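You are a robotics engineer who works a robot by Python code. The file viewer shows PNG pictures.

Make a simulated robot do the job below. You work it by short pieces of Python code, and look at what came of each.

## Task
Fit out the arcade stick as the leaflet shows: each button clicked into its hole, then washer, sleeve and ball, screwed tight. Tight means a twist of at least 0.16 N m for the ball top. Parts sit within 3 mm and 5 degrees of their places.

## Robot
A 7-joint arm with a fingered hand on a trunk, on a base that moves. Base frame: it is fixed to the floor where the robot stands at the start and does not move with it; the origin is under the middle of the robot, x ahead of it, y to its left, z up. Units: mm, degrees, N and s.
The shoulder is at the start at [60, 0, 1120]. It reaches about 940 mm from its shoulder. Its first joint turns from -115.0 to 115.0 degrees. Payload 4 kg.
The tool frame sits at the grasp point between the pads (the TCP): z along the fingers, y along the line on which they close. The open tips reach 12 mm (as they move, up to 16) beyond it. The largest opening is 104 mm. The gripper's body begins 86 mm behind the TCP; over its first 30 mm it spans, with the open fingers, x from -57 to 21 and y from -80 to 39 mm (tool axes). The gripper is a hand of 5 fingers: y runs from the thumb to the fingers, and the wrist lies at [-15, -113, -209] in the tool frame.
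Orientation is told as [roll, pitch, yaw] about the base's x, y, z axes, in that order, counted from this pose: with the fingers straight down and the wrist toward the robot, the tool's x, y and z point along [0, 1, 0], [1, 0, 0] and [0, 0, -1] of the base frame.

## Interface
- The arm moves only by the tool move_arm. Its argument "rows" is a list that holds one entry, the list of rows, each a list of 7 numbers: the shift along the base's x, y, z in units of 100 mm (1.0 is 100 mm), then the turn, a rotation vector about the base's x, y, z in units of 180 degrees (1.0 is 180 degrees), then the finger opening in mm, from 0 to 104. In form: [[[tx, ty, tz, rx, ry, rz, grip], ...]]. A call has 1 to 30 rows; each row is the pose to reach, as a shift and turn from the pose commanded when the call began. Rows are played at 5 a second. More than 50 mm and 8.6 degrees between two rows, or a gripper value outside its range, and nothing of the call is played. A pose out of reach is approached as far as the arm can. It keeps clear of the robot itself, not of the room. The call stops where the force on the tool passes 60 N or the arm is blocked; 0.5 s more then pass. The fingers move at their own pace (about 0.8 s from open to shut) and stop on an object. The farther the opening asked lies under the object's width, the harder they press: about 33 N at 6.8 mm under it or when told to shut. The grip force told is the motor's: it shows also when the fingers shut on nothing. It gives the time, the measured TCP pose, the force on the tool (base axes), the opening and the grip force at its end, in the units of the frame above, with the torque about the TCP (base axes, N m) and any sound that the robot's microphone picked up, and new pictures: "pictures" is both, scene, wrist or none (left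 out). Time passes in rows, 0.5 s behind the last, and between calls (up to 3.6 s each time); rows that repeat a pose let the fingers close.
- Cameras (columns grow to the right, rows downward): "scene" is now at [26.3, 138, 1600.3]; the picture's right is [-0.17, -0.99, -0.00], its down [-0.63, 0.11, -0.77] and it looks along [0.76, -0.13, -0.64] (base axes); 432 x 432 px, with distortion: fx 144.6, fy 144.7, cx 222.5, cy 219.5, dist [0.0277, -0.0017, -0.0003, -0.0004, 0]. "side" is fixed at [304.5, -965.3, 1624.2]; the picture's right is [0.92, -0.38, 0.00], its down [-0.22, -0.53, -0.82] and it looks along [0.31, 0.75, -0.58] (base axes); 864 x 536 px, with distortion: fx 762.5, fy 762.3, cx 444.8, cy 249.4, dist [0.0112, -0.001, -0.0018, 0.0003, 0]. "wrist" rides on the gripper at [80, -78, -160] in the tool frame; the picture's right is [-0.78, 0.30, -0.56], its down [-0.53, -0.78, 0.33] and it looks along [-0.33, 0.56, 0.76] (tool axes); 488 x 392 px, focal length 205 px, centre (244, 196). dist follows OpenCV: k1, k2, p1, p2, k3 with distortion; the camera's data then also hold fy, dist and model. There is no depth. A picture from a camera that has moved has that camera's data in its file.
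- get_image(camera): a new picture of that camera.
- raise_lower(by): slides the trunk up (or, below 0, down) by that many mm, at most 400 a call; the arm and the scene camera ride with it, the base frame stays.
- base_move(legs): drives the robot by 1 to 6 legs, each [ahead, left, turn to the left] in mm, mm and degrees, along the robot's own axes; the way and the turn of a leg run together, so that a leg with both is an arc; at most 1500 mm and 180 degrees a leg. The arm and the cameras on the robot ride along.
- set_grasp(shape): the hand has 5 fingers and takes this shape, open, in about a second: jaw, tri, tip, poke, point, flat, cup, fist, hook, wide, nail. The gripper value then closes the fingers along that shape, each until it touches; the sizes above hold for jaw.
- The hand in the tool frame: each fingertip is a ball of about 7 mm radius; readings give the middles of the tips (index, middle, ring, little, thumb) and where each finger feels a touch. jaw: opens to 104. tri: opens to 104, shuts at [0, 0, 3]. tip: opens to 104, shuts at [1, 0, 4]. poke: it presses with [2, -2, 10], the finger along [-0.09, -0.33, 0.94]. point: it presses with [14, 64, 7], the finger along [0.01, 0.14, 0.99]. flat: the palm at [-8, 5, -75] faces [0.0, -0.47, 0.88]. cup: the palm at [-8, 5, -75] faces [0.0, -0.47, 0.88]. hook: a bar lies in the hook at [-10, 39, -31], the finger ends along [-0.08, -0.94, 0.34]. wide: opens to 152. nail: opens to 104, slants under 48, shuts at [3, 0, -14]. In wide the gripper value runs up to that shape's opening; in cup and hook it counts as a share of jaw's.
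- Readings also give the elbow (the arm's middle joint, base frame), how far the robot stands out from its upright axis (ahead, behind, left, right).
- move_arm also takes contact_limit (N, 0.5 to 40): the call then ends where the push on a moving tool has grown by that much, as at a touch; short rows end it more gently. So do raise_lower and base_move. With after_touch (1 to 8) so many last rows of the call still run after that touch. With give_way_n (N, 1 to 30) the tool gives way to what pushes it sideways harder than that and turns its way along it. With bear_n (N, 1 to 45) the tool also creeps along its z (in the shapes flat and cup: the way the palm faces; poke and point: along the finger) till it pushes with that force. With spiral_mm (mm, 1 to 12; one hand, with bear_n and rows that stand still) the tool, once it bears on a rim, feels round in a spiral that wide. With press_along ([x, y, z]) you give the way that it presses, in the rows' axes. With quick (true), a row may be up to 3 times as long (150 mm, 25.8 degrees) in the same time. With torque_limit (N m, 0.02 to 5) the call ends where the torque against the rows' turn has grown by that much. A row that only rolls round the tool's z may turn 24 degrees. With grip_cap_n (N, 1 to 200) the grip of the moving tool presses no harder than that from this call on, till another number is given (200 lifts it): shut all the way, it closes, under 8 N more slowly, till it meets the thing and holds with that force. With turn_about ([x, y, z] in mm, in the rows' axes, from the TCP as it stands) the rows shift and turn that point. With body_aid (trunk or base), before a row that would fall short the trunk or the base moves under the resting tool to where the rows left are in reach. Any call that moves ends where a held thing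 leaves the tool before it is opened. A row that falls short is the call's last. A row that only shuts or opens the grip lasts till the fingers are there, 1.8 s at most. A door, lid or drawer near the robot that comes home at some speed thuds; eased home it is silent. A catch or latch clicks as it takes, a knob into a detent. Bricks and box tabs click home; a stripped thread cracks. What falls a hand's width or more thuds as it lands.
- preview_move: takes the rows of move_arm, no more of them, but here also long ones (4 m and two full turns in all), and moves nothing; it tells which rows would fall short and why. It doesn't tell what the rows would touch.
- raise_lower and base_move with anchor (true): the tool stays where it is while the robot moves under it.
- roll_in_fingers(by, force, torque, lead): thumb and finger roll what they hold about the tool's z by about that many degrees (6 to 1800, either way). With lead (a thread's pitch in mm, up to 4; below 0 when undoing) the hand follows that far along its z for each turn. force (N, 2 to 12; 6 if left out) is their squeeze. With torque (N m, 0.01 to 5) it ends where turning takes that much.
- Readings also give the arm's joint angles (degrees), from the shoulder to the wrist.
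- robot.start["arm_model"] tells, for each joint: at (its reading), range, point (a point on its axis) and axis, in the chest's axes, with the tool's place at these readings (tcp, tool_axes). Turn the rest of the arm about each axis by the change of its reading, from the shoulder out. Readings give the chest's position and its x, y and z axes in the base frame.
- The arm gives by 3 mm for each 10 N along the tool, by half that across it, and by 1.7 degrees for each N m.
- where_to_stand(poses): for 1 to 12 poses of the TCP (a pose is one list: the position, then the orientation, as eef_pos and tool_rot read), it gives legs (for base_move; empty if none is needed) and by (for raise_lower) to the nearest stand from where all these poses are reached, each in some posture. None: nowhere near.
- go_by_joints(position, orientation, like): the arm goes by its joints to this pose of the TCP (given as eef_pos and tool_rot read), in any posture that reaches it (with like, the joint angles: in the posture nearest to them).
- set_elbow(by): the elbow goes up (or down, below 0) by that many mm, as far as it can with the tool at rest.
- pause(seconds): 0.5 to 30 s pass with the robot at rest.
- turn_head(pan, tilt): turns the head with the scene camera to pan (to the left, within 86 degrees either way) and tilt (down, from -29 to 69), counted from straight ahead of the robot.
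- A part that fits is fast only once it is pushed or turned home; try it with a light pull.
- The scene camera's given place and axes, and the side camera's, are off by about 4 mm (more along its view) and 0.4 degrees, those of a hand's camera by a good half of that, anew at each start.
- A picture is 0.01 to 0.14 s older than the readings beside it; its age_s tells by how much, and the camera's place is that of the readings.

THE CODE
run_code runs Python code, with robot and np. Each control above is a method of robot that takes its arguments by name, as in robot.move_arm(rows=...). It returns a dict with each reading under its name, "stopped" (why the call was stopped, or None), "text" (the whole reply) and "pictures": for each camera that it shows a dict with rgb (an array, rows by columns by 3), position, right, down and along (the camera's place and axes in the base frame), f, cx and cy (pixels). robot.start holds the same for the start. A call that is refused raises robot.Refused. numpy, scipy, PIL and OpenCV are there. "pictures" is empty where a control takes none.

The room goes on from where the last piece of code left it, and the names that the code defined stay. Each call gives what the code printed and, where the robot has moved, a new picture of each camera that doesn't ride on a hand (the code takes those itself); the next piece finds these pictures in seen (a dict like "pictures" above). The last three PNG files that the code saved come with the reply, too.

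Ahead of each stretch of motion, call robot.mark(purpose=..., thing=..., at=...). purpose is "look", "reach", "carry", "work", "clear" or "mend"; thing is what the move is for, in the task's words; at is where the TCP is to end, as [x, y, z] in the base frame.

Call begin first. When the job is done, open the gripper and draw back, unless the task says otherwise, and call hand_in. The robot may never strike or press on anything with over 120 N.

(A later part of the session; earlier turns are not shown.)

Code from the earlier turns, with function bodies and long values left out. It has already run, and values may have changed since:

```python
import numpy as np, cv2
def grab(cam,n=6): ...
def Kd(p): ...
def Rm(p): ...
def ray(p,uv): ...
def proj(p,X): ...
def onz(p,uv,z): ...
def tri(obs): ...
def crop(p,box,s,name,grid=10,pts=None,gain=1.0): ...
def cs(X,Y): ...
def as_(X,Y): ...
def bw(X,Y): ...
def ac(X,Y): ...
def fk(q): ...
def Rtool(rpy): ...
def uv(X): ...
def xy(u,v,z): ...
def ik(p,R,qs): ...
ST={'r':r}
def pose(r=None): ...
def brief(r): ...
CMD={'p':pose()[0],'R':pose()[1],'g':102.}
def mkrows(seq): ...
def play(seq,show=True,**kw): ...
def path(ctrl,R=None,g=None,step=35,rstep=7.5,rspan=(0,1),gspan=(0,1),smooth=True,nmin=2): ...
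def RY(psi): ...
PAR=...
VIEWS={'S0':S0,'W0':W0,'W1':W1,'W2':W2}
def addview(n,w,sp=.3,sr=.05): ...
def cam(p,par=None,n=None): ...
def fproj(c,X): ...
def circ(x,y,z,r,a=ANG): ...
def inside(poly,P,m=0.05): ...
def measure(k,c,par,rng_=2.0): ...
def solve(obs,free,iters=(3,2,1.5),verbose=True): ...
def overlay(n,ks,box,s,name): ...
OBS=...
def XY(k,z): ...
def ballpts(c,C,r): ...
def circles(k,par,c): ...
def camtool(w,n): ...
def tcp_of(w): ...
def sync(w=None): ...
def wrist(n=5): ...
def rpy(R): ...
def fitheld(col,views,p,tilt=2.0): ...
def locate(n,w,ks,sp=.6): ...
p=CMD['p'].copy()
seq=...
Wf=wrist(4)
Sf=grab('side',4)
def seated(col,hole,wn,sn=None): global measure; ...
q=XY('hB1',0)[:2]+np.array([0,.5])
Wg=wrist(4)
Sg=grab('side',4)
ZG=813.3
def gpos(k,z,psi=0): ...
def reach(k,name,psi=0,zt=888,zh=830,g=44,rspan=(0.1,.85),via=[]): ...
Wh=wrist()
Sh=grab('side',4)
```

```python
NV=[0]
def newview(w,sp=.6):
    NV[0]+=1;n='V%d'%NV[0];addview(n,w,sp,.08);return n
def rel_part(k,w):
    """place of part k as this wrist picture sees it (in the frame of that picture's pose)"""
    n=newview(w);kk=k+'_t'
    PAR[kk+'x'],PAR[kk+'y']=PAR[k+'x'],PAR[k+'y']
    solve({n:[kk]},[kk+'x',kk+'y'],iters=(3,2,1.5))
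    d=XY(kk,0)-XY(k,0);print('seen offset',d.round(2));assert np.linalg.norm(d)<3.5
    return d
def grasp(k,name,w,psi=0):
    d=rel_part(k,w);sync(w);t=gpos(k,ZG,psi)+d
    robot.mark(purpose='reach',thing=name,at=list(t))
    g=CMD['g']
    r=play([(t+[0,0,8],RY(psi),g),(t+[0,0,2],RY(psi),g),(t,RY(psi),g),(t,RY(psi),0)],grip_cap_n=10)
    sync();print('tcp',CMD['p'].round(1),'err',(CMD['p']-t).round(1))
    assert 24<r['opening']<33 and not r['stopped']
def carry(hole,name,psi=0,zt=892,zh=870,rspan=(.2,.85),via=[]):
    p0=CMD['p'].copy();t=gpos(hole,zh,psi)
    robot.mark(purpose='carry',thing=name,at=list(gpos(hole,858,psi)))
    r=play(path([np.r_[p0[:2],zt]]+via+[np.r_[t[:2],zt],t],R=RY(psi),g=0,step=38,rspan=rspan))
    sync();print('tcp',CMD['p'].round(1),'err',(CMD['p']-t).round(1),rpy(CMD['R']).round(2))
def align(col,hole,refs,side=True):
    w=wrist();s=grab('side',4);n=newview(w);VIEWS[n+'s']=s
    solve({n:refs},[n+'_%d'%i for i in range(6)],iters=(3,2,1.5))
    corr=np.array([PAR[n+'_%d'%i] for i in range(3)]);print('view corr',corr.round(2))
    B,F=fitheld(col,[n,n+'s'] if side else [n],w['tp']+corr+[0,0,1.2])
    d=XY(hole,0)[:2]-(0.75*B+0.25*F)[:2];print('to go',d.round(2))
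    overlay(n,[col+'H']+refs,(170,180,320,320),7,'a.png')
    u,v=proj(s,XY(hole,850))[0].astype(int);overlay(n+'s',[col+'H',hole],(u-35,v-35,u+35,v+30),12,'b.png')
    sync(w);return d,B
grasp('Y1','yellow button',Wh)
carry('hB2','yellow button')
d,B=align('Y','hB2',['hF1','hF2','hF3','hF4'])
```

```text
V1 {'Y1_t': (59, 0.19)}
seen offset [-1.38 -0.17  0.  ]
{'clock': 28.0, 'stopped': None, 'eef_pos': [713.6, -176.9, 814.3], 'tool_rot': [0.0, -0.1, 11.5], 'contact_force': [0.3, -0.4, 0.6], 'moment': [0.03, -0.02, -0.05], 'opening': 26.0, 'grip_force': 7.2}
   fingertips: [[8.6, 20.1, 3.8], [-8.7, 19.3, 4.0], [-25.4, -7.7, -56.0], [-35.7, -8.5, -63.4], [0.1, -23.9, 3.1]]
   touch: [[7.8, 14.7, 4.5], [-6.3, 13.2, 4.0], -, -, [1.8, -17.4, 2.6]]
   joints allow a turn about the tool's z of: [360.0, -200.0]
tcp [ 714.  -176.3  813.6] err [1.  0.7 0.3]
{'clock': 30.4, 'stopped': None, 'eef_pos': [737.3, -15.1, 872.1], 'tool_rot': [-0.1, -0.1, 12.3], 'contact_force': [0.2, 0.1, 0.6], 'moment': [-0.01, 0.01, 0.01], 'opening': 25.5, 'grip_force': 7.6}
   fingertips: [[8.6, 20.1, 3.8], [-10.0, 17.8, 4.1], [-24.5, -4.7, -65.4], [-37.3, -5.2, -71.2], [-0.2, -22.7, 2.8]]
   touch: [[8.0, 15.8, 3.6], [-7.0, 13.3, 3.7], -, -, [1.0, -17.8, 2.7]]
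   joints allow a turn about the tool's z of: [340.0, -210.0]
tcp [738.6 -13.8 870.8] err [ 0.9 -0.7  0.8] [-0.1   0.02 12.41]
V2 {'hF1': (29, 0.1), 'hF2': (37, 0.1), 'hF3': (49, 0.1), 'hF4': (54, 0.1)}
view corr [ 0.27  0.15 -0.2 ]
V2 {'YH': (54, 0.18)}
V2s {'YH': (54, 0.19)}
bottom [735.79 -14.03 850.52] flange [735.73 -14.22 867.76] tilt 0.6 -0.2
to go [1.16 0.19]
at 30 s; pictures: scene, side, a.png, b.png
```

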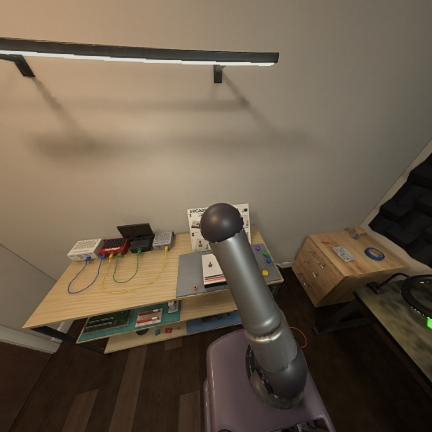

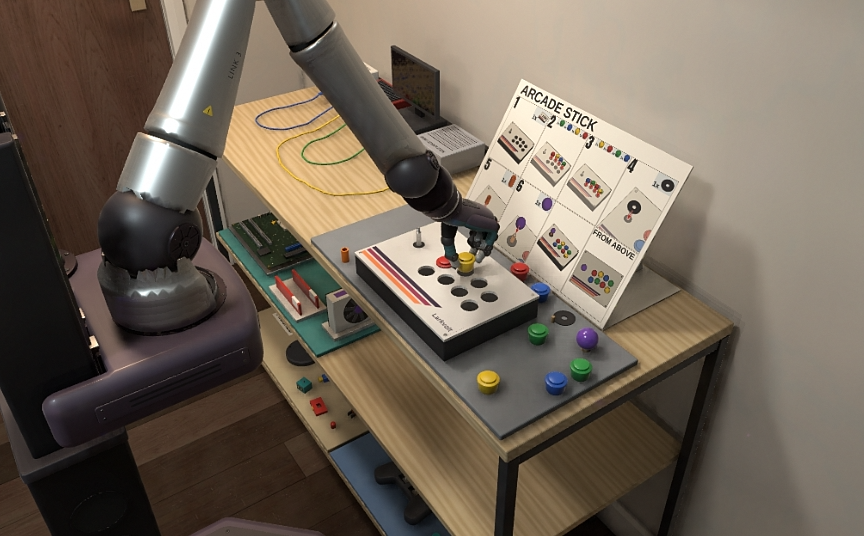

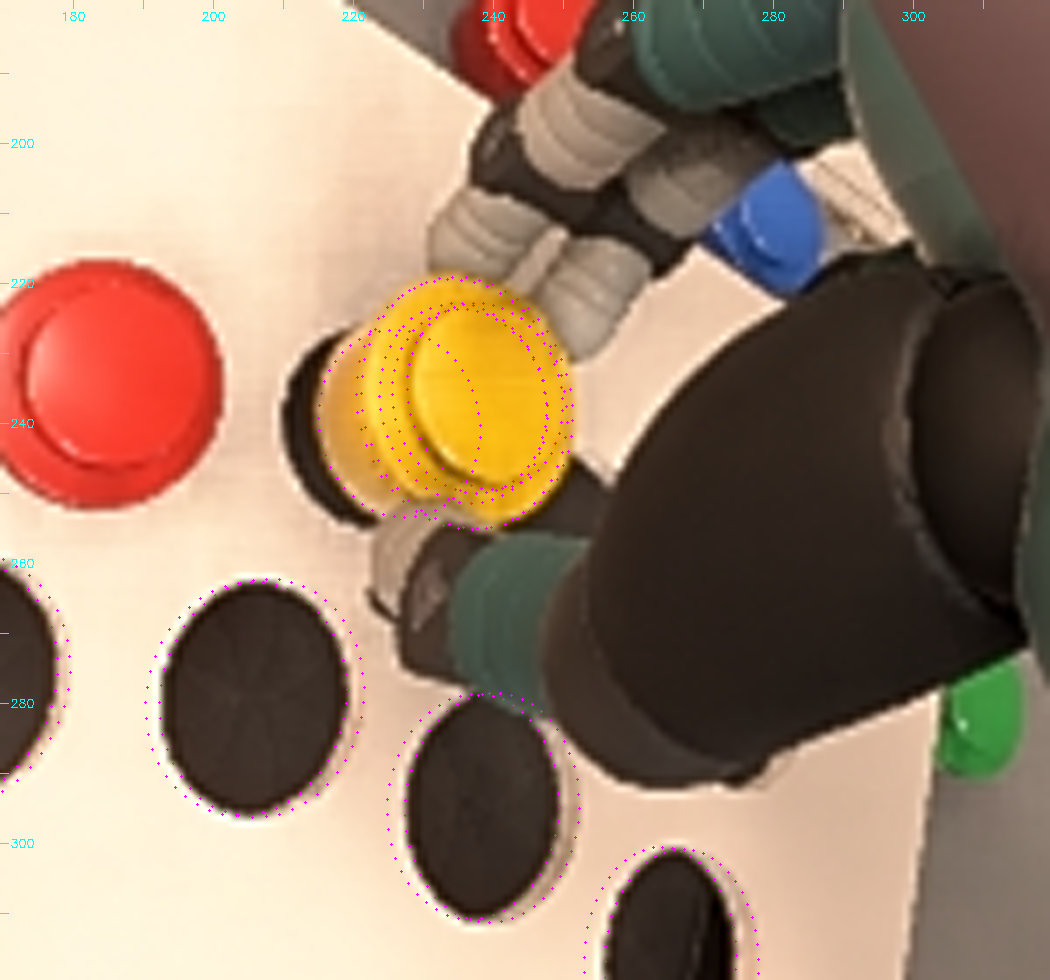

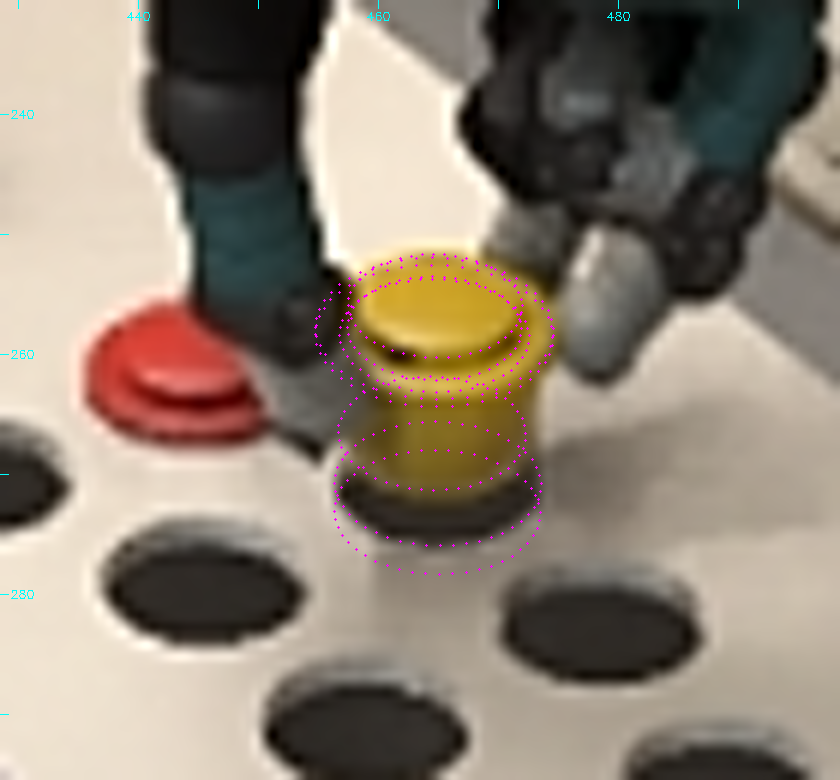

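```python
def insert(hole,name,d,B,psi=0,depth=5.0,gopen=41):
    pt=CMD['p'][:2]+d; zend=CMD['p'][2]-(B[2]-PAR['ztop'])-depth
    robot.mark(purpose='carry',thing=name,at=[pt[0],pt[1],zend])
    zs=np.linspace(CMD['p'][2],zend,5)[1:]
    r=play([(np.r_[pt,z],RY(psi),0) for z in zs],contact_limit=3)
    sync();print('tcp',CMD['p'].round(1),'wanted',np.r_[pt,zend].round(1))
    assert CMD['p'][2]<zend+4.0,'stopped high'
    p=CMD['p'].copy();q=gpos(hole,868,psi)
    robot.mark(purpose='work',thing=name,at=list(q))
    r=play([(p,CMD['R'],gopen),(p+[0,0,3],RY(psi),gopen),(q,RY(psi),gopen)])
    sync()
def look_seated(col,hole,refs,side=True):
    w=wrist();s=grab('side',4);n=newview(w);VIEWS[n+'s']=s
    solve({n:refs},[n+'_%d'%i for i in range(6)],iters=(3,2,1.5),verbose=False)
    seated(col,hole,n,n+'s' if side else None)
    crop(w,(150,170,320,320),6,'a.png')
    u,v=proj(s,XY(hole,850))[0].astype(int);crop(s,(u-45,v-35,u+45,v+35),10,'b.png')
    sync(w)
insert('hB2','yellow button',d,B)
look_seated('Y','hB2',['hF1','hF2','hF3','hF4'])
```

```text
{'clock': 31.8, 'stopped': None, 'eef_pos': [738.3, -14.1, 857.7], 'tool_rot': [-0.1, -0.1, 11.9], 'contact_force': [1.3, 0.3, -0.4], 'moment': [0.03, -0.02, 0.01], 'opening': 25.5, 'grip_force': 7.5}
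   fingertips: [[8.6, 20.1, 3.8], [-10.0, 17.8, 4.1], [-25.3, -3.9, -65.0], [-37.3, -5.2, -71.2], [-0.2, -22.7, 2.8]]
   touch: [[7.7, 14.6, 3.8], [-5.9, 13.3, 3.9], -, -, [1.1, -17.0, 2.7]]
   joints allow a turn about the tool's z of: [340.0, -210.0]
tcp [738.2 -13.3 857. ] wanted [739.7 -13.7 856.5]
{'clock': 33.6, 'stopped': None, 'eef_pos': [737.5, -14.0, 868.9], 'tool_rot': [0.4, 0.0, 11.8], 'contact_force': [0.4, 0.2, 0.2], 'moment': [0.02, 0.0, -0.01], 'opening': 41.7, 'grip_force': 0.2}
   fingertips: [[9.3, 27.7, 4.2], [-8.8, 27.5, 4.1], [-25.0, -7.1, -55.7], [-36.2, -8.2, -62.3], [0.5, -27.7, 2.6]]
   joints allow a turn about the tool's z of: [340.0, -210.0]
V3 {'YI': (40, 0.25)}
V3s {'YI': (42, 0.18)}
hB2 dx dy -0.1 0.77 rim above panel 2.1
at 34 s; pictures: scene, side, a.png, b.png
```

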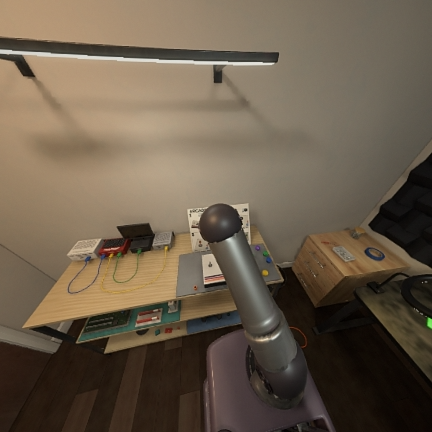

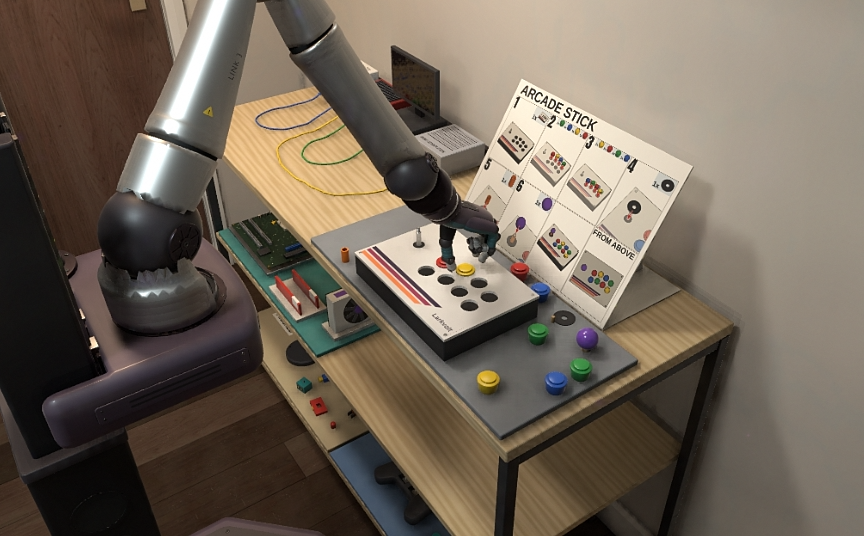

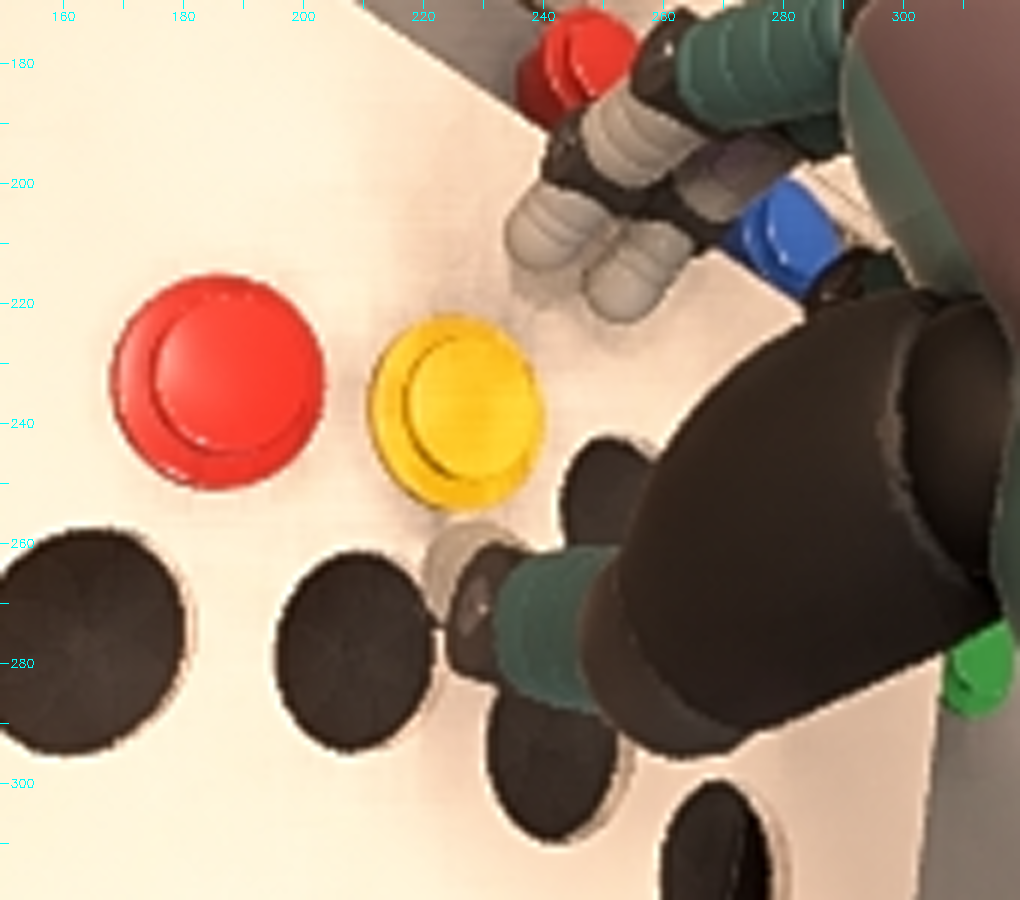

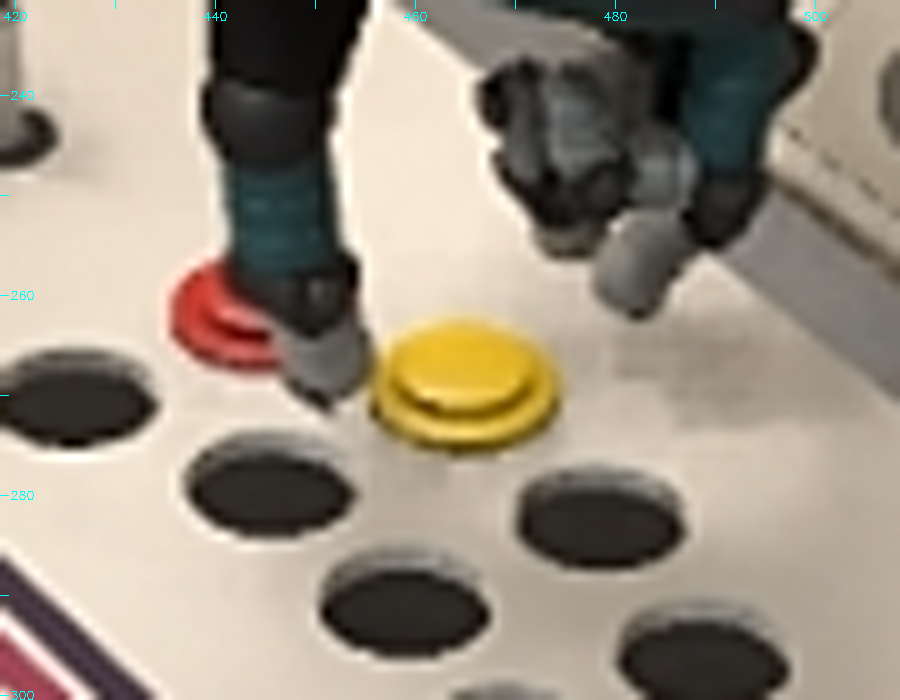

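```python
seated('R','hB1','V3')
def press(hole,name,psi=0,g=2,lim=22):
    q=(XY(hole,0)+RY(psi)@np.array([0.5,-0.8,0]))[:2]
    robot.mark(purpose='work',thing=name,at=[q[0],q[1],858])
    seq=[(np.r_[q,z],RY(psi),g) for z in (868,866,863,860,857.5,855,852.5,850,848,846)]
    r=play(seq,contact_limit=lim,grip_cap_n=30)
    sync();print('tcp',CMD['p'].round(1))
    return 'snap' in r['text'] or 'click' in r['text']
ok=press('hB2','yellow button');print(ok)
crop(grab('side',3),(420,230,510,300),10,'b.png');crop(wrist(3),(170,180,300,300),7,'a.png')
```

```text
V3 {'RI': (43, 0.3)}
hB1 dx dy 0.0 0.0 rim above panel 0.62
{'clock': 36.5, 'stopped': "stopped in row 10: the force on the tool changed by as much as was asked; the commanded pose now lies on the row's line, as far along as the tool got", 'eef_pos': [736.8, -12.2, 857.5], 'tool_rot': [0.0, -0.2, 11.8], 'contact_force': [0.3, 0.3, 6.8], 'moment': [-0.03, 0.01, -0.01], 'opening': 15.5, 'grip_force': 5.1}
   fingertips: [[7.9, 14.4, 2.5], [-8.9, 13.1, 3.7], [-25.5, -7.1, -57.9], [-36.6, -8.4, -63.7], [0.3, -14.8, 2.7]]
   touch: [[7.1, 10.8, 8.1], [-5.2, 10.3, 10.3], -, -, [0.4, -12.8, 8.7]]
   joints allow a turn about the tool's z of: [340.0, -210.0]
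   heard: snap
   stopped in row 10: the force on the tool changed by as much as was asked; the commanded pose now lies on the row's line, as far along as the tool got
tcp [737.2 -11.5 855.6]
True
at 36 s; pictures: scene, side, b.png, a.png
```

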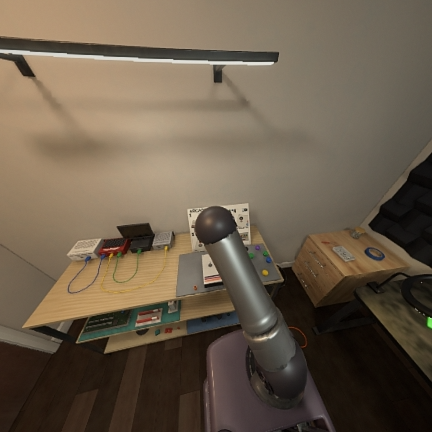

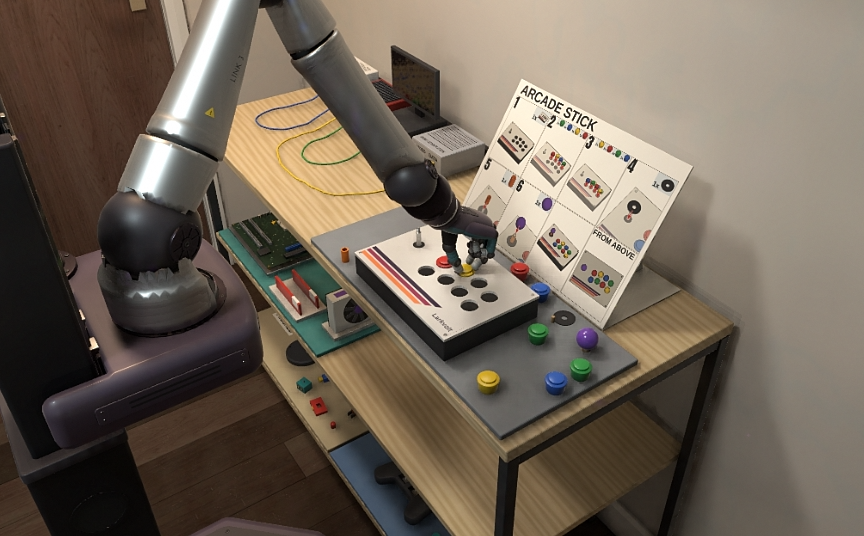

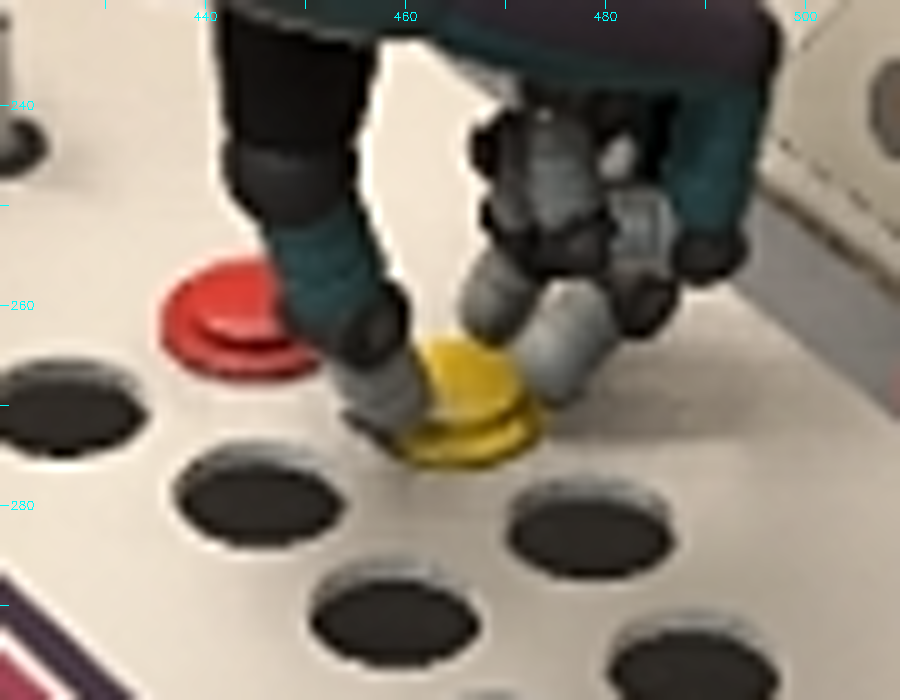

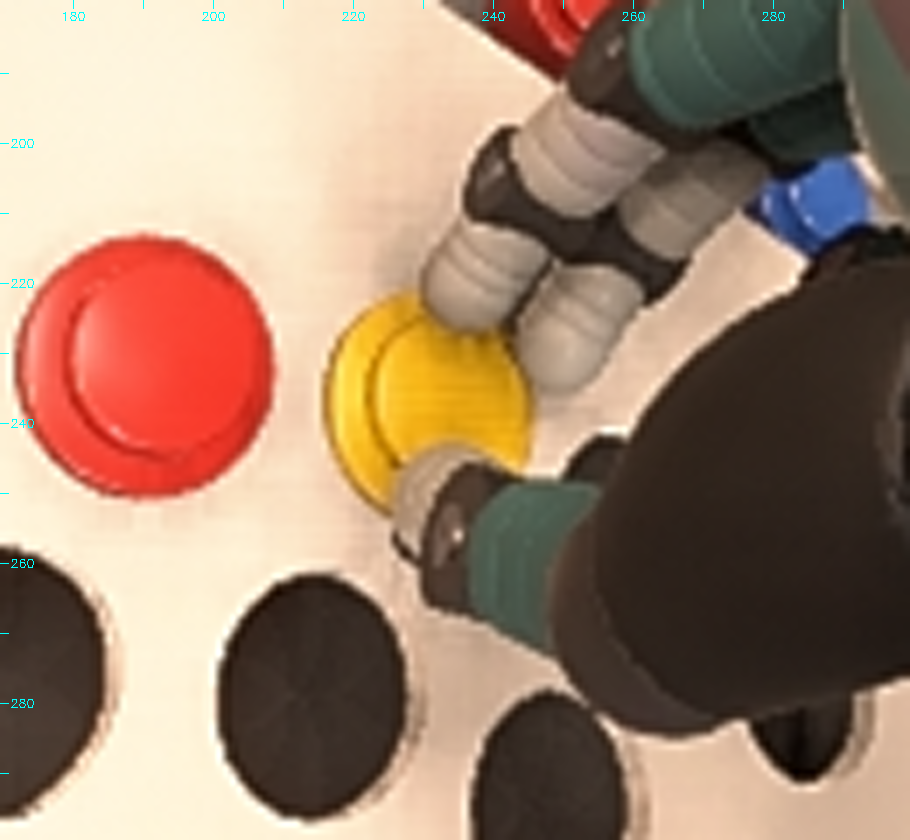

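```python
def reach(k,name,psi=0,zt=888,zh=830,g=44,rspan=(0.1,.85),via=[]):
    p0=CMD['p'].copy();t=gpos(k,zh,psi)
    robot.mark(purpose='reach',thing=name,at=list(gpos(k,ZG,psi)))
    seq=path([np.r_[p0[:2],zt]]+via+[np.r_[t[:2],zt],t],R=RY(psi),g=g,step=40,gspan=(.1,.5),rspan=rspan)
    r=play(seq);sync();print('tcp',CMD['p'].round(1),'err',(CMD['p']-t).round(1),rpy(CMD['R']).round(2))
    assert not r['stopped']
    w=wrist();s=grab('side',3)
    c=cam(w,PAR);crop(w,(130,140,330,330),5,'a.png',pts=np.concatenate([fproj(c,X) for X in circles(k,PAR,c)]))
    u,v=proj(s,XY(k,815))[0].astype(int);crop(s,(u-70,v-70,u+70,v+40),7,'b.png')
    return w
w=reach('B1','blue button',psi=-45)
```

```text
{'clock': 39.1, 'stopped': None, 'eef_pos': [771.1, -274.7, 830.3], 'tool_rot': [0.2, -0.1, -33.0], 'contact_force': [-0.2, 1.1, 0.0], 'moment': [-0.01, 0.0, 0.01], 'opening': 42.3, 'grip_force': 0.0}
   fingertips: [[8.7, 28.9, 4.2], [-9.4, 28.6, 4.5], [-25.4, -6.5, -56.0], [-35.8, -7.5, -62.0], [0.3, -30.7, 3.4]]
   joints allow a turn about the tool's z of: [330.0, -210.0]
tcp [ 771.4 -273.8  828.5] err [ 0.3  1.2 -1.5] [ 1.200e-01  1.000e-02 -3.307e+01]
at 39 s; pictures: scene, side, a.png, b.png
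```

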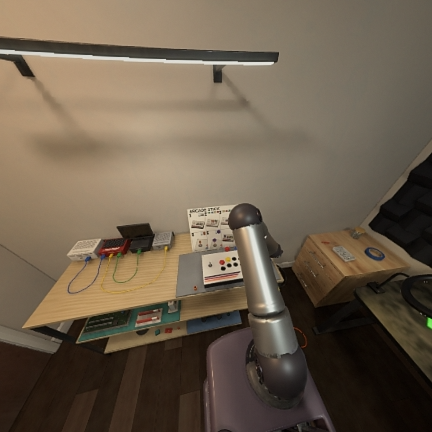

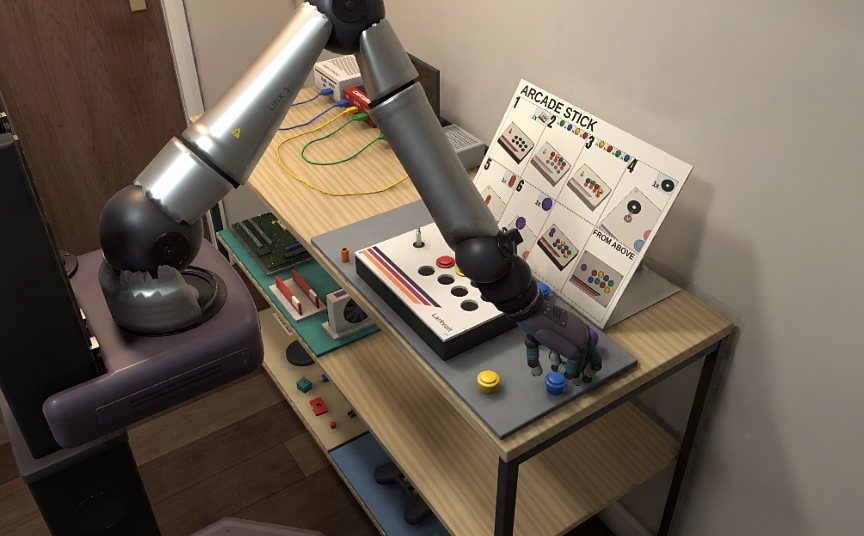

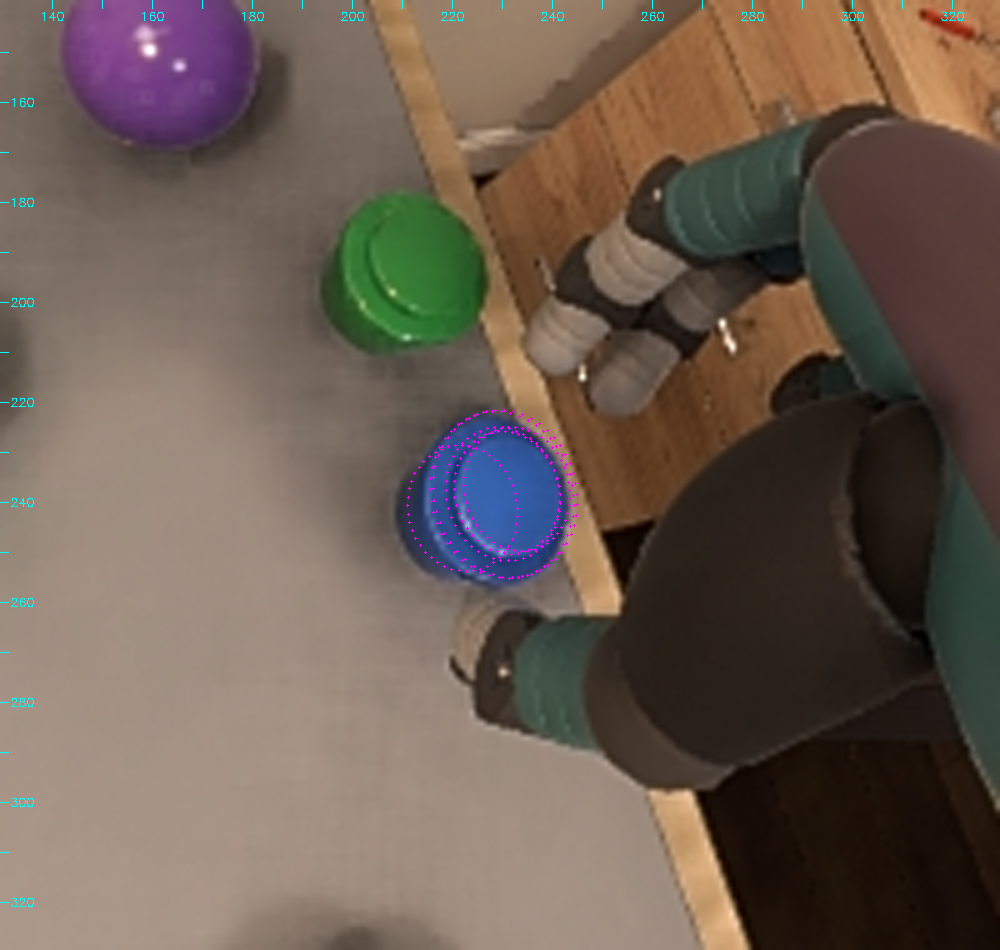

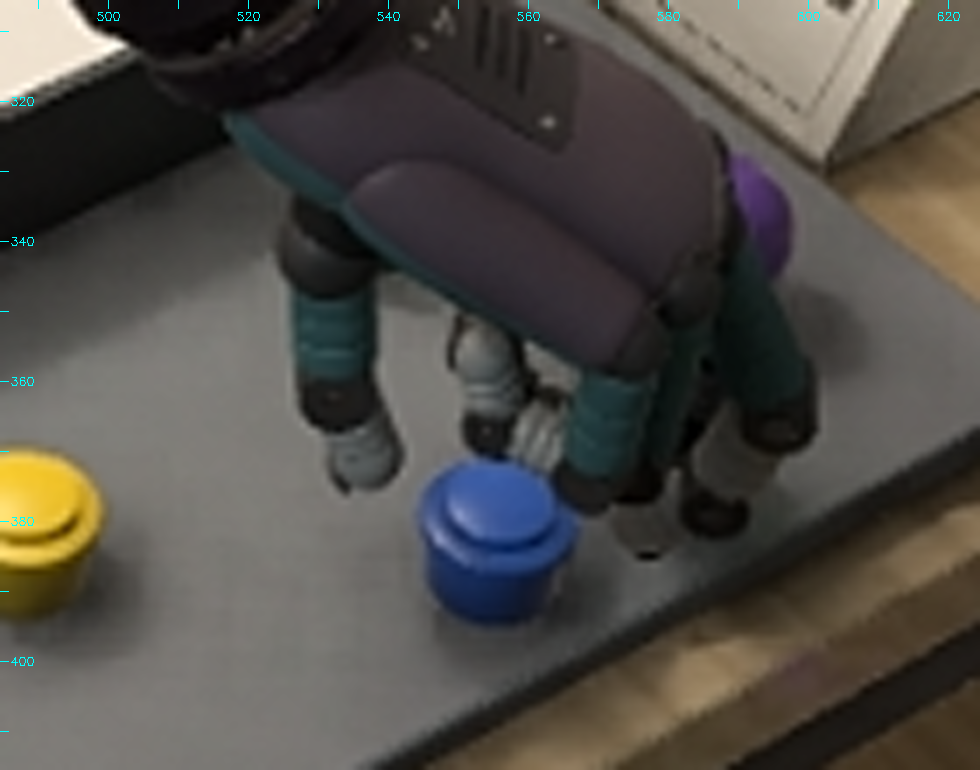

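```python
n=newview(w);OBS[n]=['B1','G2','ball','G1']
OBS['Wh']=['Y1','hF4','hB4','hF3'];OBS['Wf']=['hF1','hF2','hF3','hF4'];OBS['V2']=['hF1','hF2','hF3','hF4']
def bundle():
    objs=set(k for v in OBS.values() for k in v)
    fr=['zmat','ztop','rh','tpl','rf','rb','hb','hf','hp','rball','zball','rw','rwi','zw']+[k+s for k in objs for s in 'xy']+['w%d'%i for i in range(6)]+['s%d'%i for i in range(6)]+[m+'_%d'%i for m in OBS if m+'_0' in PAR for i in range(6)]
    solve(OBS,fr,iters=(3,1.5),verbose=False)
    print({k:round(float(PAR[k]),2) for k in fr if '_' not in k})
    for m in OBS:
        if m+'_0' in PAR: print(m,[round(float(PAR[m+'_%d'%i]),2) for i in range(6)])
bundle()
for col,vs in (('R',['Wc','Sc']),('Y',['V2','V2s'])):
    ww=VIEWS[vs[0]];p,R=tcp_of(ww);p=p+np.array([PAR[vs[0]+'_%d'%i] for i in range(3)])
    B,F=fitheld(col,vs,p+[0,0,.5]);print('in tool',R.T@(F-p))
```

```text
{'zmat': 793.09, 'ztop': 841.27, 'rh': 14.74, 'tpl': 5.12, 'rf': 16.68, 'rb': 13.34, 'hb': 17.33, 'hf': 18.54, 'hp': 22.49, 'rball': 16.53, 'zball': 814.26, 'rw': 19.2, 'rwi': 4.38, 'zw': 791.71, 'hB3x': 746.39, 'hB3y': -50.39, 'G2x': 820.18, 'G2y': -262.71, 'hF3x': 707.19, 'hF3y': -58.88, 'B1x': 771.2, 'B1y': -273.47, 'hB1x': 716.12, 'hB1y': 22.62, 'R1x': 705.59, 'R1y': -283.34, 'hB4x': 746.63, 'hB4y': -90.02, 'hF1x': 677.13, 'hF1y': 14.42, 'Y2x': 678.59, 'Y2y': -233.31, 'hF4x': 707.56, 'hF4y': -98.65, 'G1x': 798.58, 'G1y': -165.65, 'hB2x': 738.09, 'hB2y': -12.47, 'hF2x': 699.01, 'hF2y': -20.75, 'ballx': 859.74, 'bally': -213.91, 'washerx': 866.18, 'washery': -135.07, 'Y1x': 714.85, 'Y1y': -176.1, 'w0': 0.31, 'w1': -1.19, 'w2': 0.24, 'w3': -0.07, 'w4': -0.04, 'w5': -0.09, 's0': 0.14, 's1': -1.24, 's2': 4.38, 's3': -0.02, 's4': -0.01, 's5': 0.17}
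W0 [-0.89, -0.1, -0.46, -0.02, 0.02, -0.05]
W1 [-0.41, -0.77, -0.25, 0.01, -0.03, 0.06]
W2 [0.14, -0.06, 0.12, 0.08, 0.01, -0.01]
Wa [-0.75, 0.03, 0.39, 0.03, 0.01, -0.02]
Wb [0.25, 0.02, -0.47, -0.03, 0.01, 0.01]
Wc [-0.23, 0.5, -0.13, -0.01, 0.03, -0.0]
V4 [0.13, -0.24, 0.56, -0.02, -0.04, 0.03]
Wh [0.81, 0.32, 0.22, -0.04, -0.02, -0.02]
Wf [-0.32, -0.12, -0.44, 0.01, 0.04, -0.0]
V2 [0.04, 0.12, -0.04, -0.0, 0.0, -0.01]
Wc {'RH': (53, 0.18)}
Sc {'RH': (53, 0.2)}
bottom [714.82  25.53 851.87] flange [714.62  25.86 869.2 ] tilt -1.1 -0.7
in tool [0.63555498 0.71114897 0.86448457]
V2 {'YH': (54, 0.2)}
V2s {'YH': (54, 0.18)}
bottom [737.04 -12.66 850.56] flange [736.96 -12.84 867.89] tilt 0.6 -0.2
in tool [ 1.22551197 -1.42982208  2.88541362]
at 39 s; pictures: none, as the robot has not moved
```

```python
def gpos(k,z,psi=0): return XY(k,z)+RY(psi)@np.array([-0.2,0.0,0])
def press(hole,name,psi=0,g=3,lim=22):
    q=(XY(hole,0)+RY(psi)@np.array([0.2,-1.2,0]))[:2]
    robot.mark(purpose='work',thing=name,at=[q[0],q[1],858])
    seq=[(CMD['p'],CMD['R'],g)]+[(np.r_[q,z],RY(psi),g) for z in (864,860,857.5,855,852.5,850,848,846)]
    r=play(seq,contact_limit=lim,grip_cap_n=30)
    sync();print('tcp',CMD['p'].round(1))
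    return 'snap' in r['text'] or 'click' in r['text']
grasp('B1','blue button',w,psi=-45)
carry('hB3','blue button',psi=-45)
d,B=align('B','hB3',['hF2','hF3','hF4','hB4'])
```

```text
V5 {'B1_t': (59, 0.19)}
seen offset [-0.29  0.87  0.  ]
{'clock': 41.6, 'stopped': None, 'eef_pos': [770.0, -276.3, 814.5], 'tool_rot': [0.1, -0.1, -33.0], 'contact_force': [0.1, -0.4, -0.9], 'moment': [-0.03, 0.04, -0.01], 'opening': 27.6, 'grip_force': 7.4}
   fingertips: [[9.4, 21.8, 4.5], [-8.2, 20.6, 4.4], [-24.3, -6.8, -61.0], [-35.8, -6.7, -66.6], [-0.3, -21.0, 2.8]]
   touch: [[7.1, 16.8, 3.5], [-6.3, 14.7, 4.6], -, -, [-0.3, -16.6, 3.4]]
   joints allow a turn about the tool's z of: [330.0, -210.0]
tcp [ 770.6 -273.1  813.4] err [-0.2 -0.3  0.1]
{'clock': 44.3, 'stopped': None, 'eef_pos': [745.8, -53.9, 872.0], 'tool_rot': [-0.4, 0.0, -33.3], 'contact_force': [-0.3, 0.5, -0.4], 'moment': [0.01, -0.02, -0.03], 'opening': 27.6, 'grip_force': 7.1}
   fingertips: [[9.4, 21.8, 4.5], [-7.7, 19.9, 3.0], [-24.9, -4.6, -64.9], [-37.1, -5.9, -71.0], [-0.3, -21.0, 2.8]]
   touch: [[7.4, 16.4, 3.9], [-6.0, 15.1, 2.5], -, -, [1.4, -15.8, 3.1]]
   joints allow a turn about the tool's z of: [300.0, -250.0]
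tcp [746.1 -54.9 872.9] err [-0.1 -4.3  2.9] [ -0.33   0.08 -33.11]
V6 {'hF2': (35, 0.12), 'hF3': (32, 0.15), 'hF4': (3, 0.79), 'hB4': (30, 0.11)}
view corr [ 0.67  0.24 -0.25]
V6 {'BH': (38, 0.3)}
V6s {'BH': (51, 0.22)}
bottom [747.67 -54.25 852.81] flange [748.21 -54.01 870.13] tilt -0.8 1.8
to go [-1.41  3.8 ]
at 44 s; pictures: scene, side, a.png, b.png
```

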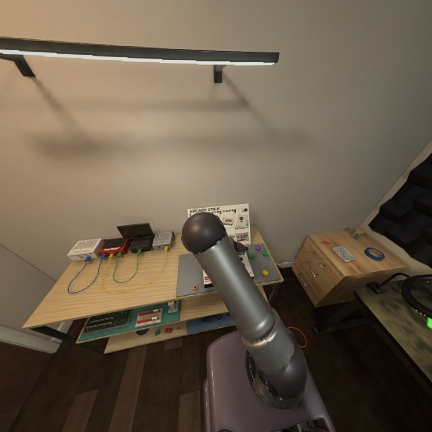

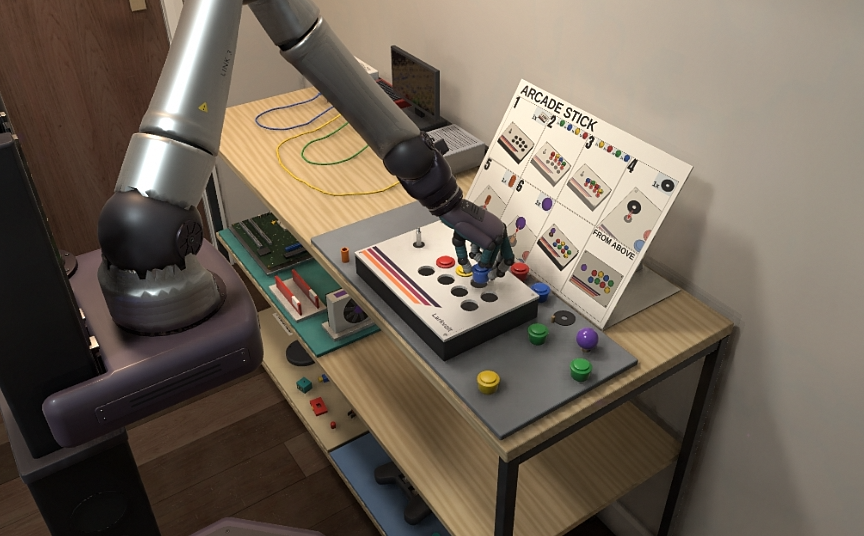

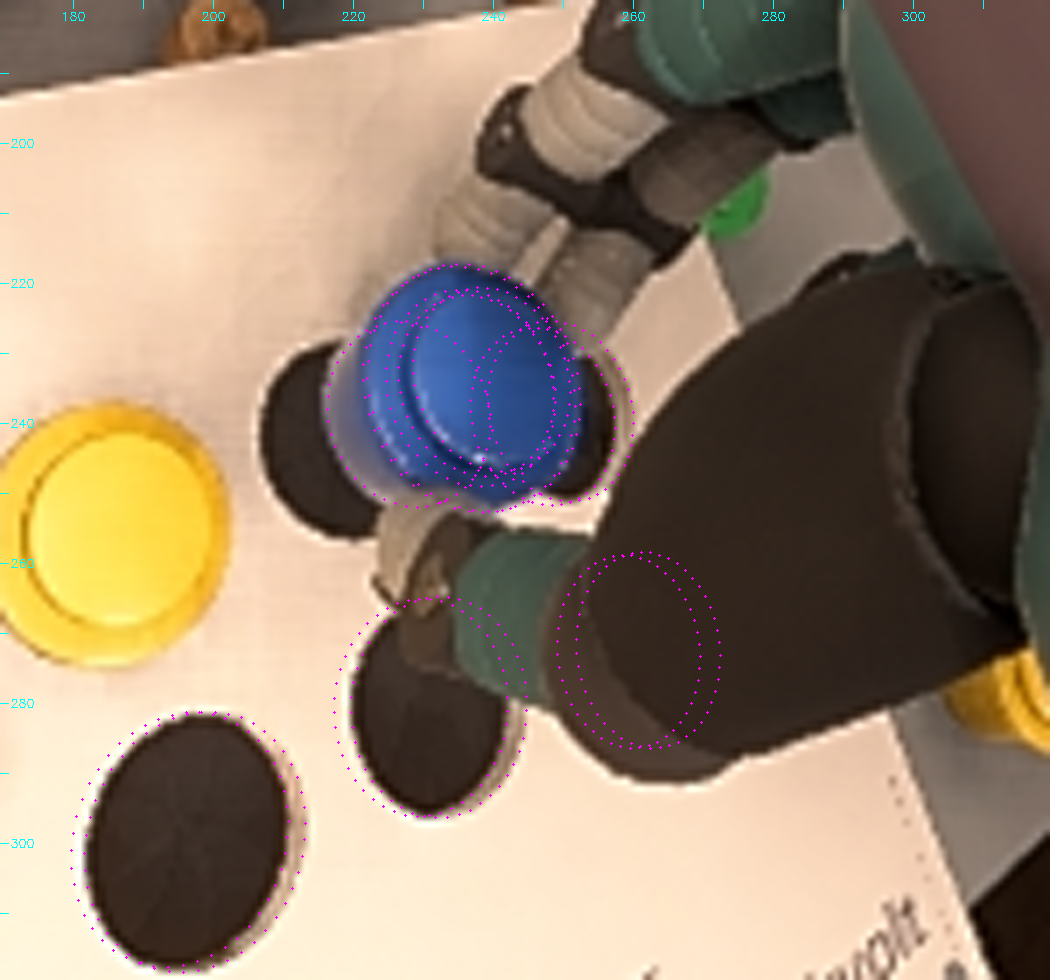

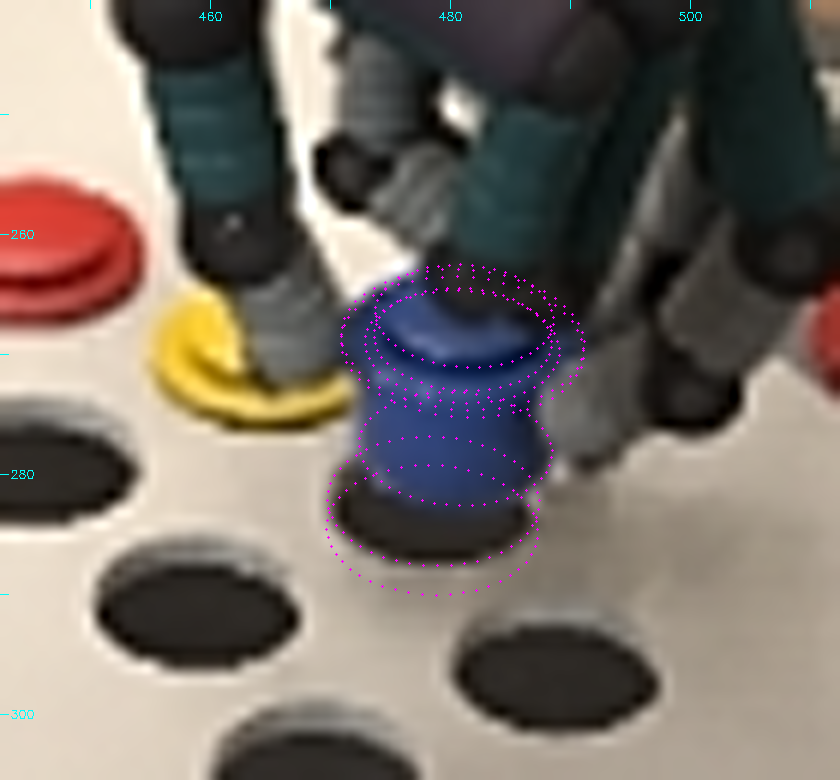

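```python
print(CMD['p']);sync();print(CMD['p'],rpy(CMD['R']))
d,B=align('B','hB3',['hF2','hF3','hB4'])
print(ST['r']['joint angles'],ST['r']['chest position'],ST['r']['elbow'])
```

```text
[746.14137182 -54.86203837 872.85119217]
[746.14137182 -54.86203837 872.85119217] [ -0.32714274   0.07958589 -33.11488478]
V7 {'hF2': (35, 0.11), 'hF3': (32, 0.19), 'hB4': (30, 0.11)}
view corr [ 0.68  0.25 -0.23]
V7 {'BH': (37, 0.31)}
V7s {'BH': (51, 0.2)}
bottom [747.75 -54.39 852.74] flange [748.31 -54.16 870.06] tilt -0.8 1.9
to go [-1.5   3.95]
[-35.2, 45.9, -34.7, 111.2, 138.9, -11.0, -81.3] [213.4, -146.8, 1121.0] [435.6, 46.2, 1364.6]
at 44 s; pictures: a.png, b.png
```

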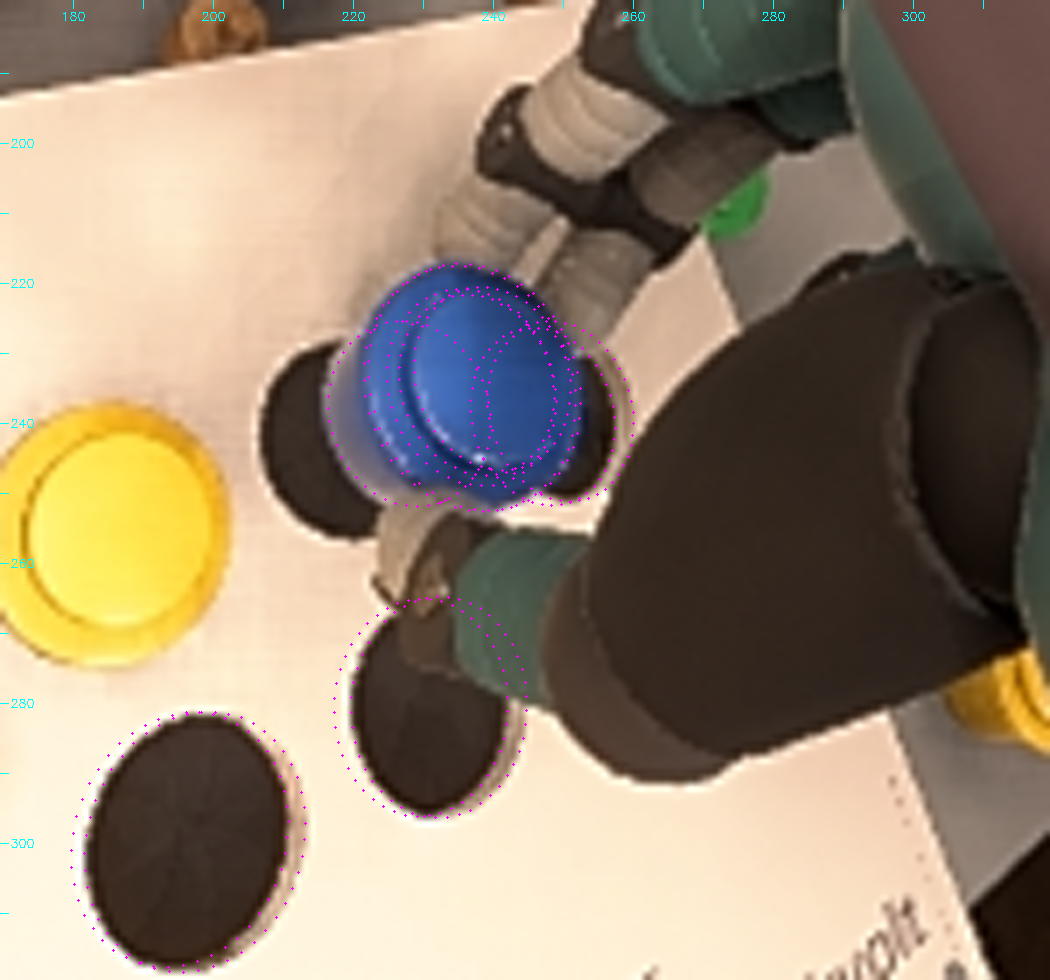

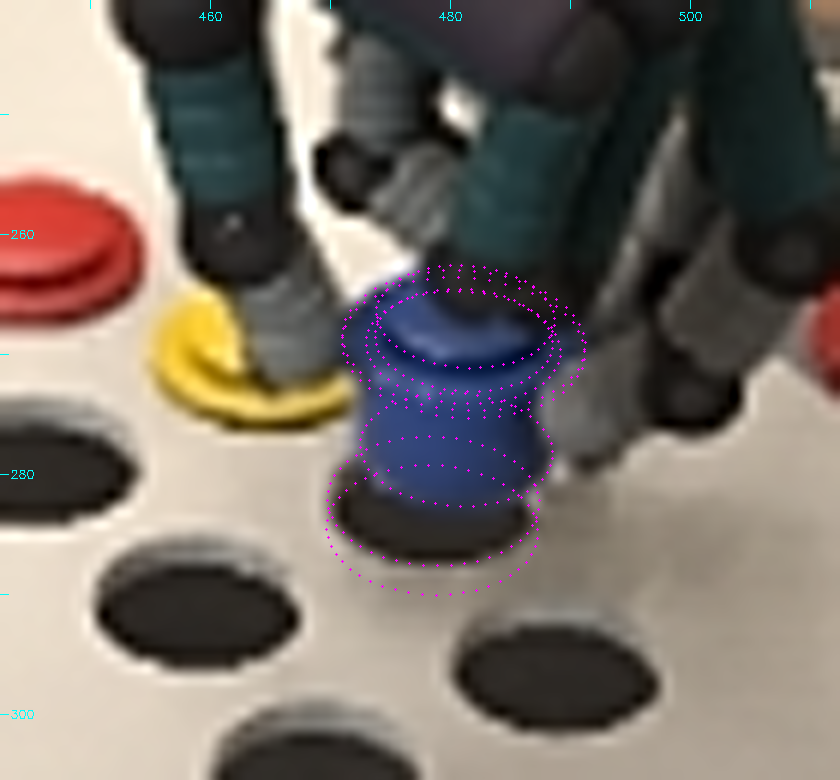

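```python
def closer(hole,name,d,B,psi,gap=5.0):
    pt=CMD['p'][:2]+d; z=CMD['p'][2]-(B[2]-PAR['ztop'])+gap
    robot.mark(purpose='carry',thing=name,at=[pt[0],pt[1],857])
    play([(np.r_[pt,(z+CMD['p'][2])/2],RY(psi),0),(np.r_[pt,z],RY(psi),0)],show=False);sync()
    print('tcp',CMD['p'].round(1),'err',(CMD['p']-np.r_[pt,z]).round(1))
closer('hB3','blue button',d,B,-45)
d,B=align('B','hB3',['hF2','hF3','hB4'])
assert np.linalg.norm(d)<2.5
insert('hB3','blue button',d,B,psi=-45)
look_seated('B','hB3',['hF2','hF3','hB4'])
```

```text
tcp [744.8 -49.5 863.6] err [ 0.1  1.4 -2.8]
V8 {'hF2': (45, 0.11), 'hF3': (24, 0.15), 'hB4': (21, 0.09)}
view corr [ 0.5  -0.14  0.14]
V8 {'BH': (42, 0.32)}
V8s {'BH': (45, 0.25)}
bottom [746.62 -49.05 844.48] flange [746.52 -48.91 861.81] tilt -0.5 -0.3
to go [-0.2  -1.37]
{'clock': 46.5, 'stopped': None, 'eef_pos': [744.0, -50.5, 856.4], 'tool_rot': [0.0, 0.3, -33.3], 'contact_force': [0.0, 0.3, -0.6], 'moment': [0.0, 0.02, 0.02], 'opening': 26.8, 'grip_force': 10.1}
   fingertips: [[9.4, 21.7, 4.1], [-8.9, 19.3, 3.7], [-25.6, -4.1, -65.4], [-37.1, -5.9, -71.0], [-0.3, -21.0, 2.8]]
   touch: [[6.5, 17.5, 3.5], [-5.8, 14.6, 3.6], -, -, [-0.4, -15.1, 3.2]]
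   joints allow a turn about the tool's z of: [300.0, -250.0]
tcp [745.4 -50.9 856.7] wanted [744.6 -50.9 855.4]
{'clock': 48.3, 'stopped': None, 'eef_pos': [744.1, -48.8, 866.9], 'tool_rot': [0.1, -0.1, -33.2], 'contact_force': [0.2, -0.5, 0.2], 'moment': [0.01, 0.01, 0.0], 'opening': 39.9, 'grip_force': 0.0}
   fingertips: [[8.9, 28.0, 4.3], [-9.3, 27.9, 3.3], [-25.0, -6.4, -56.4], [-36.0, -7.0, -62.1], [0.5, -28.4, 2.4]]
   joints allow a turn about the tool's z of: [300.0, -250.0]
V9 {'BI': (40, 0.11)}
V9s {'BI': (43, 0.2)}
hB3 dx dy 0.04 0.4 rim above panel 2.14
at 48 s; pictures: scene, side, a.png, b.png
```

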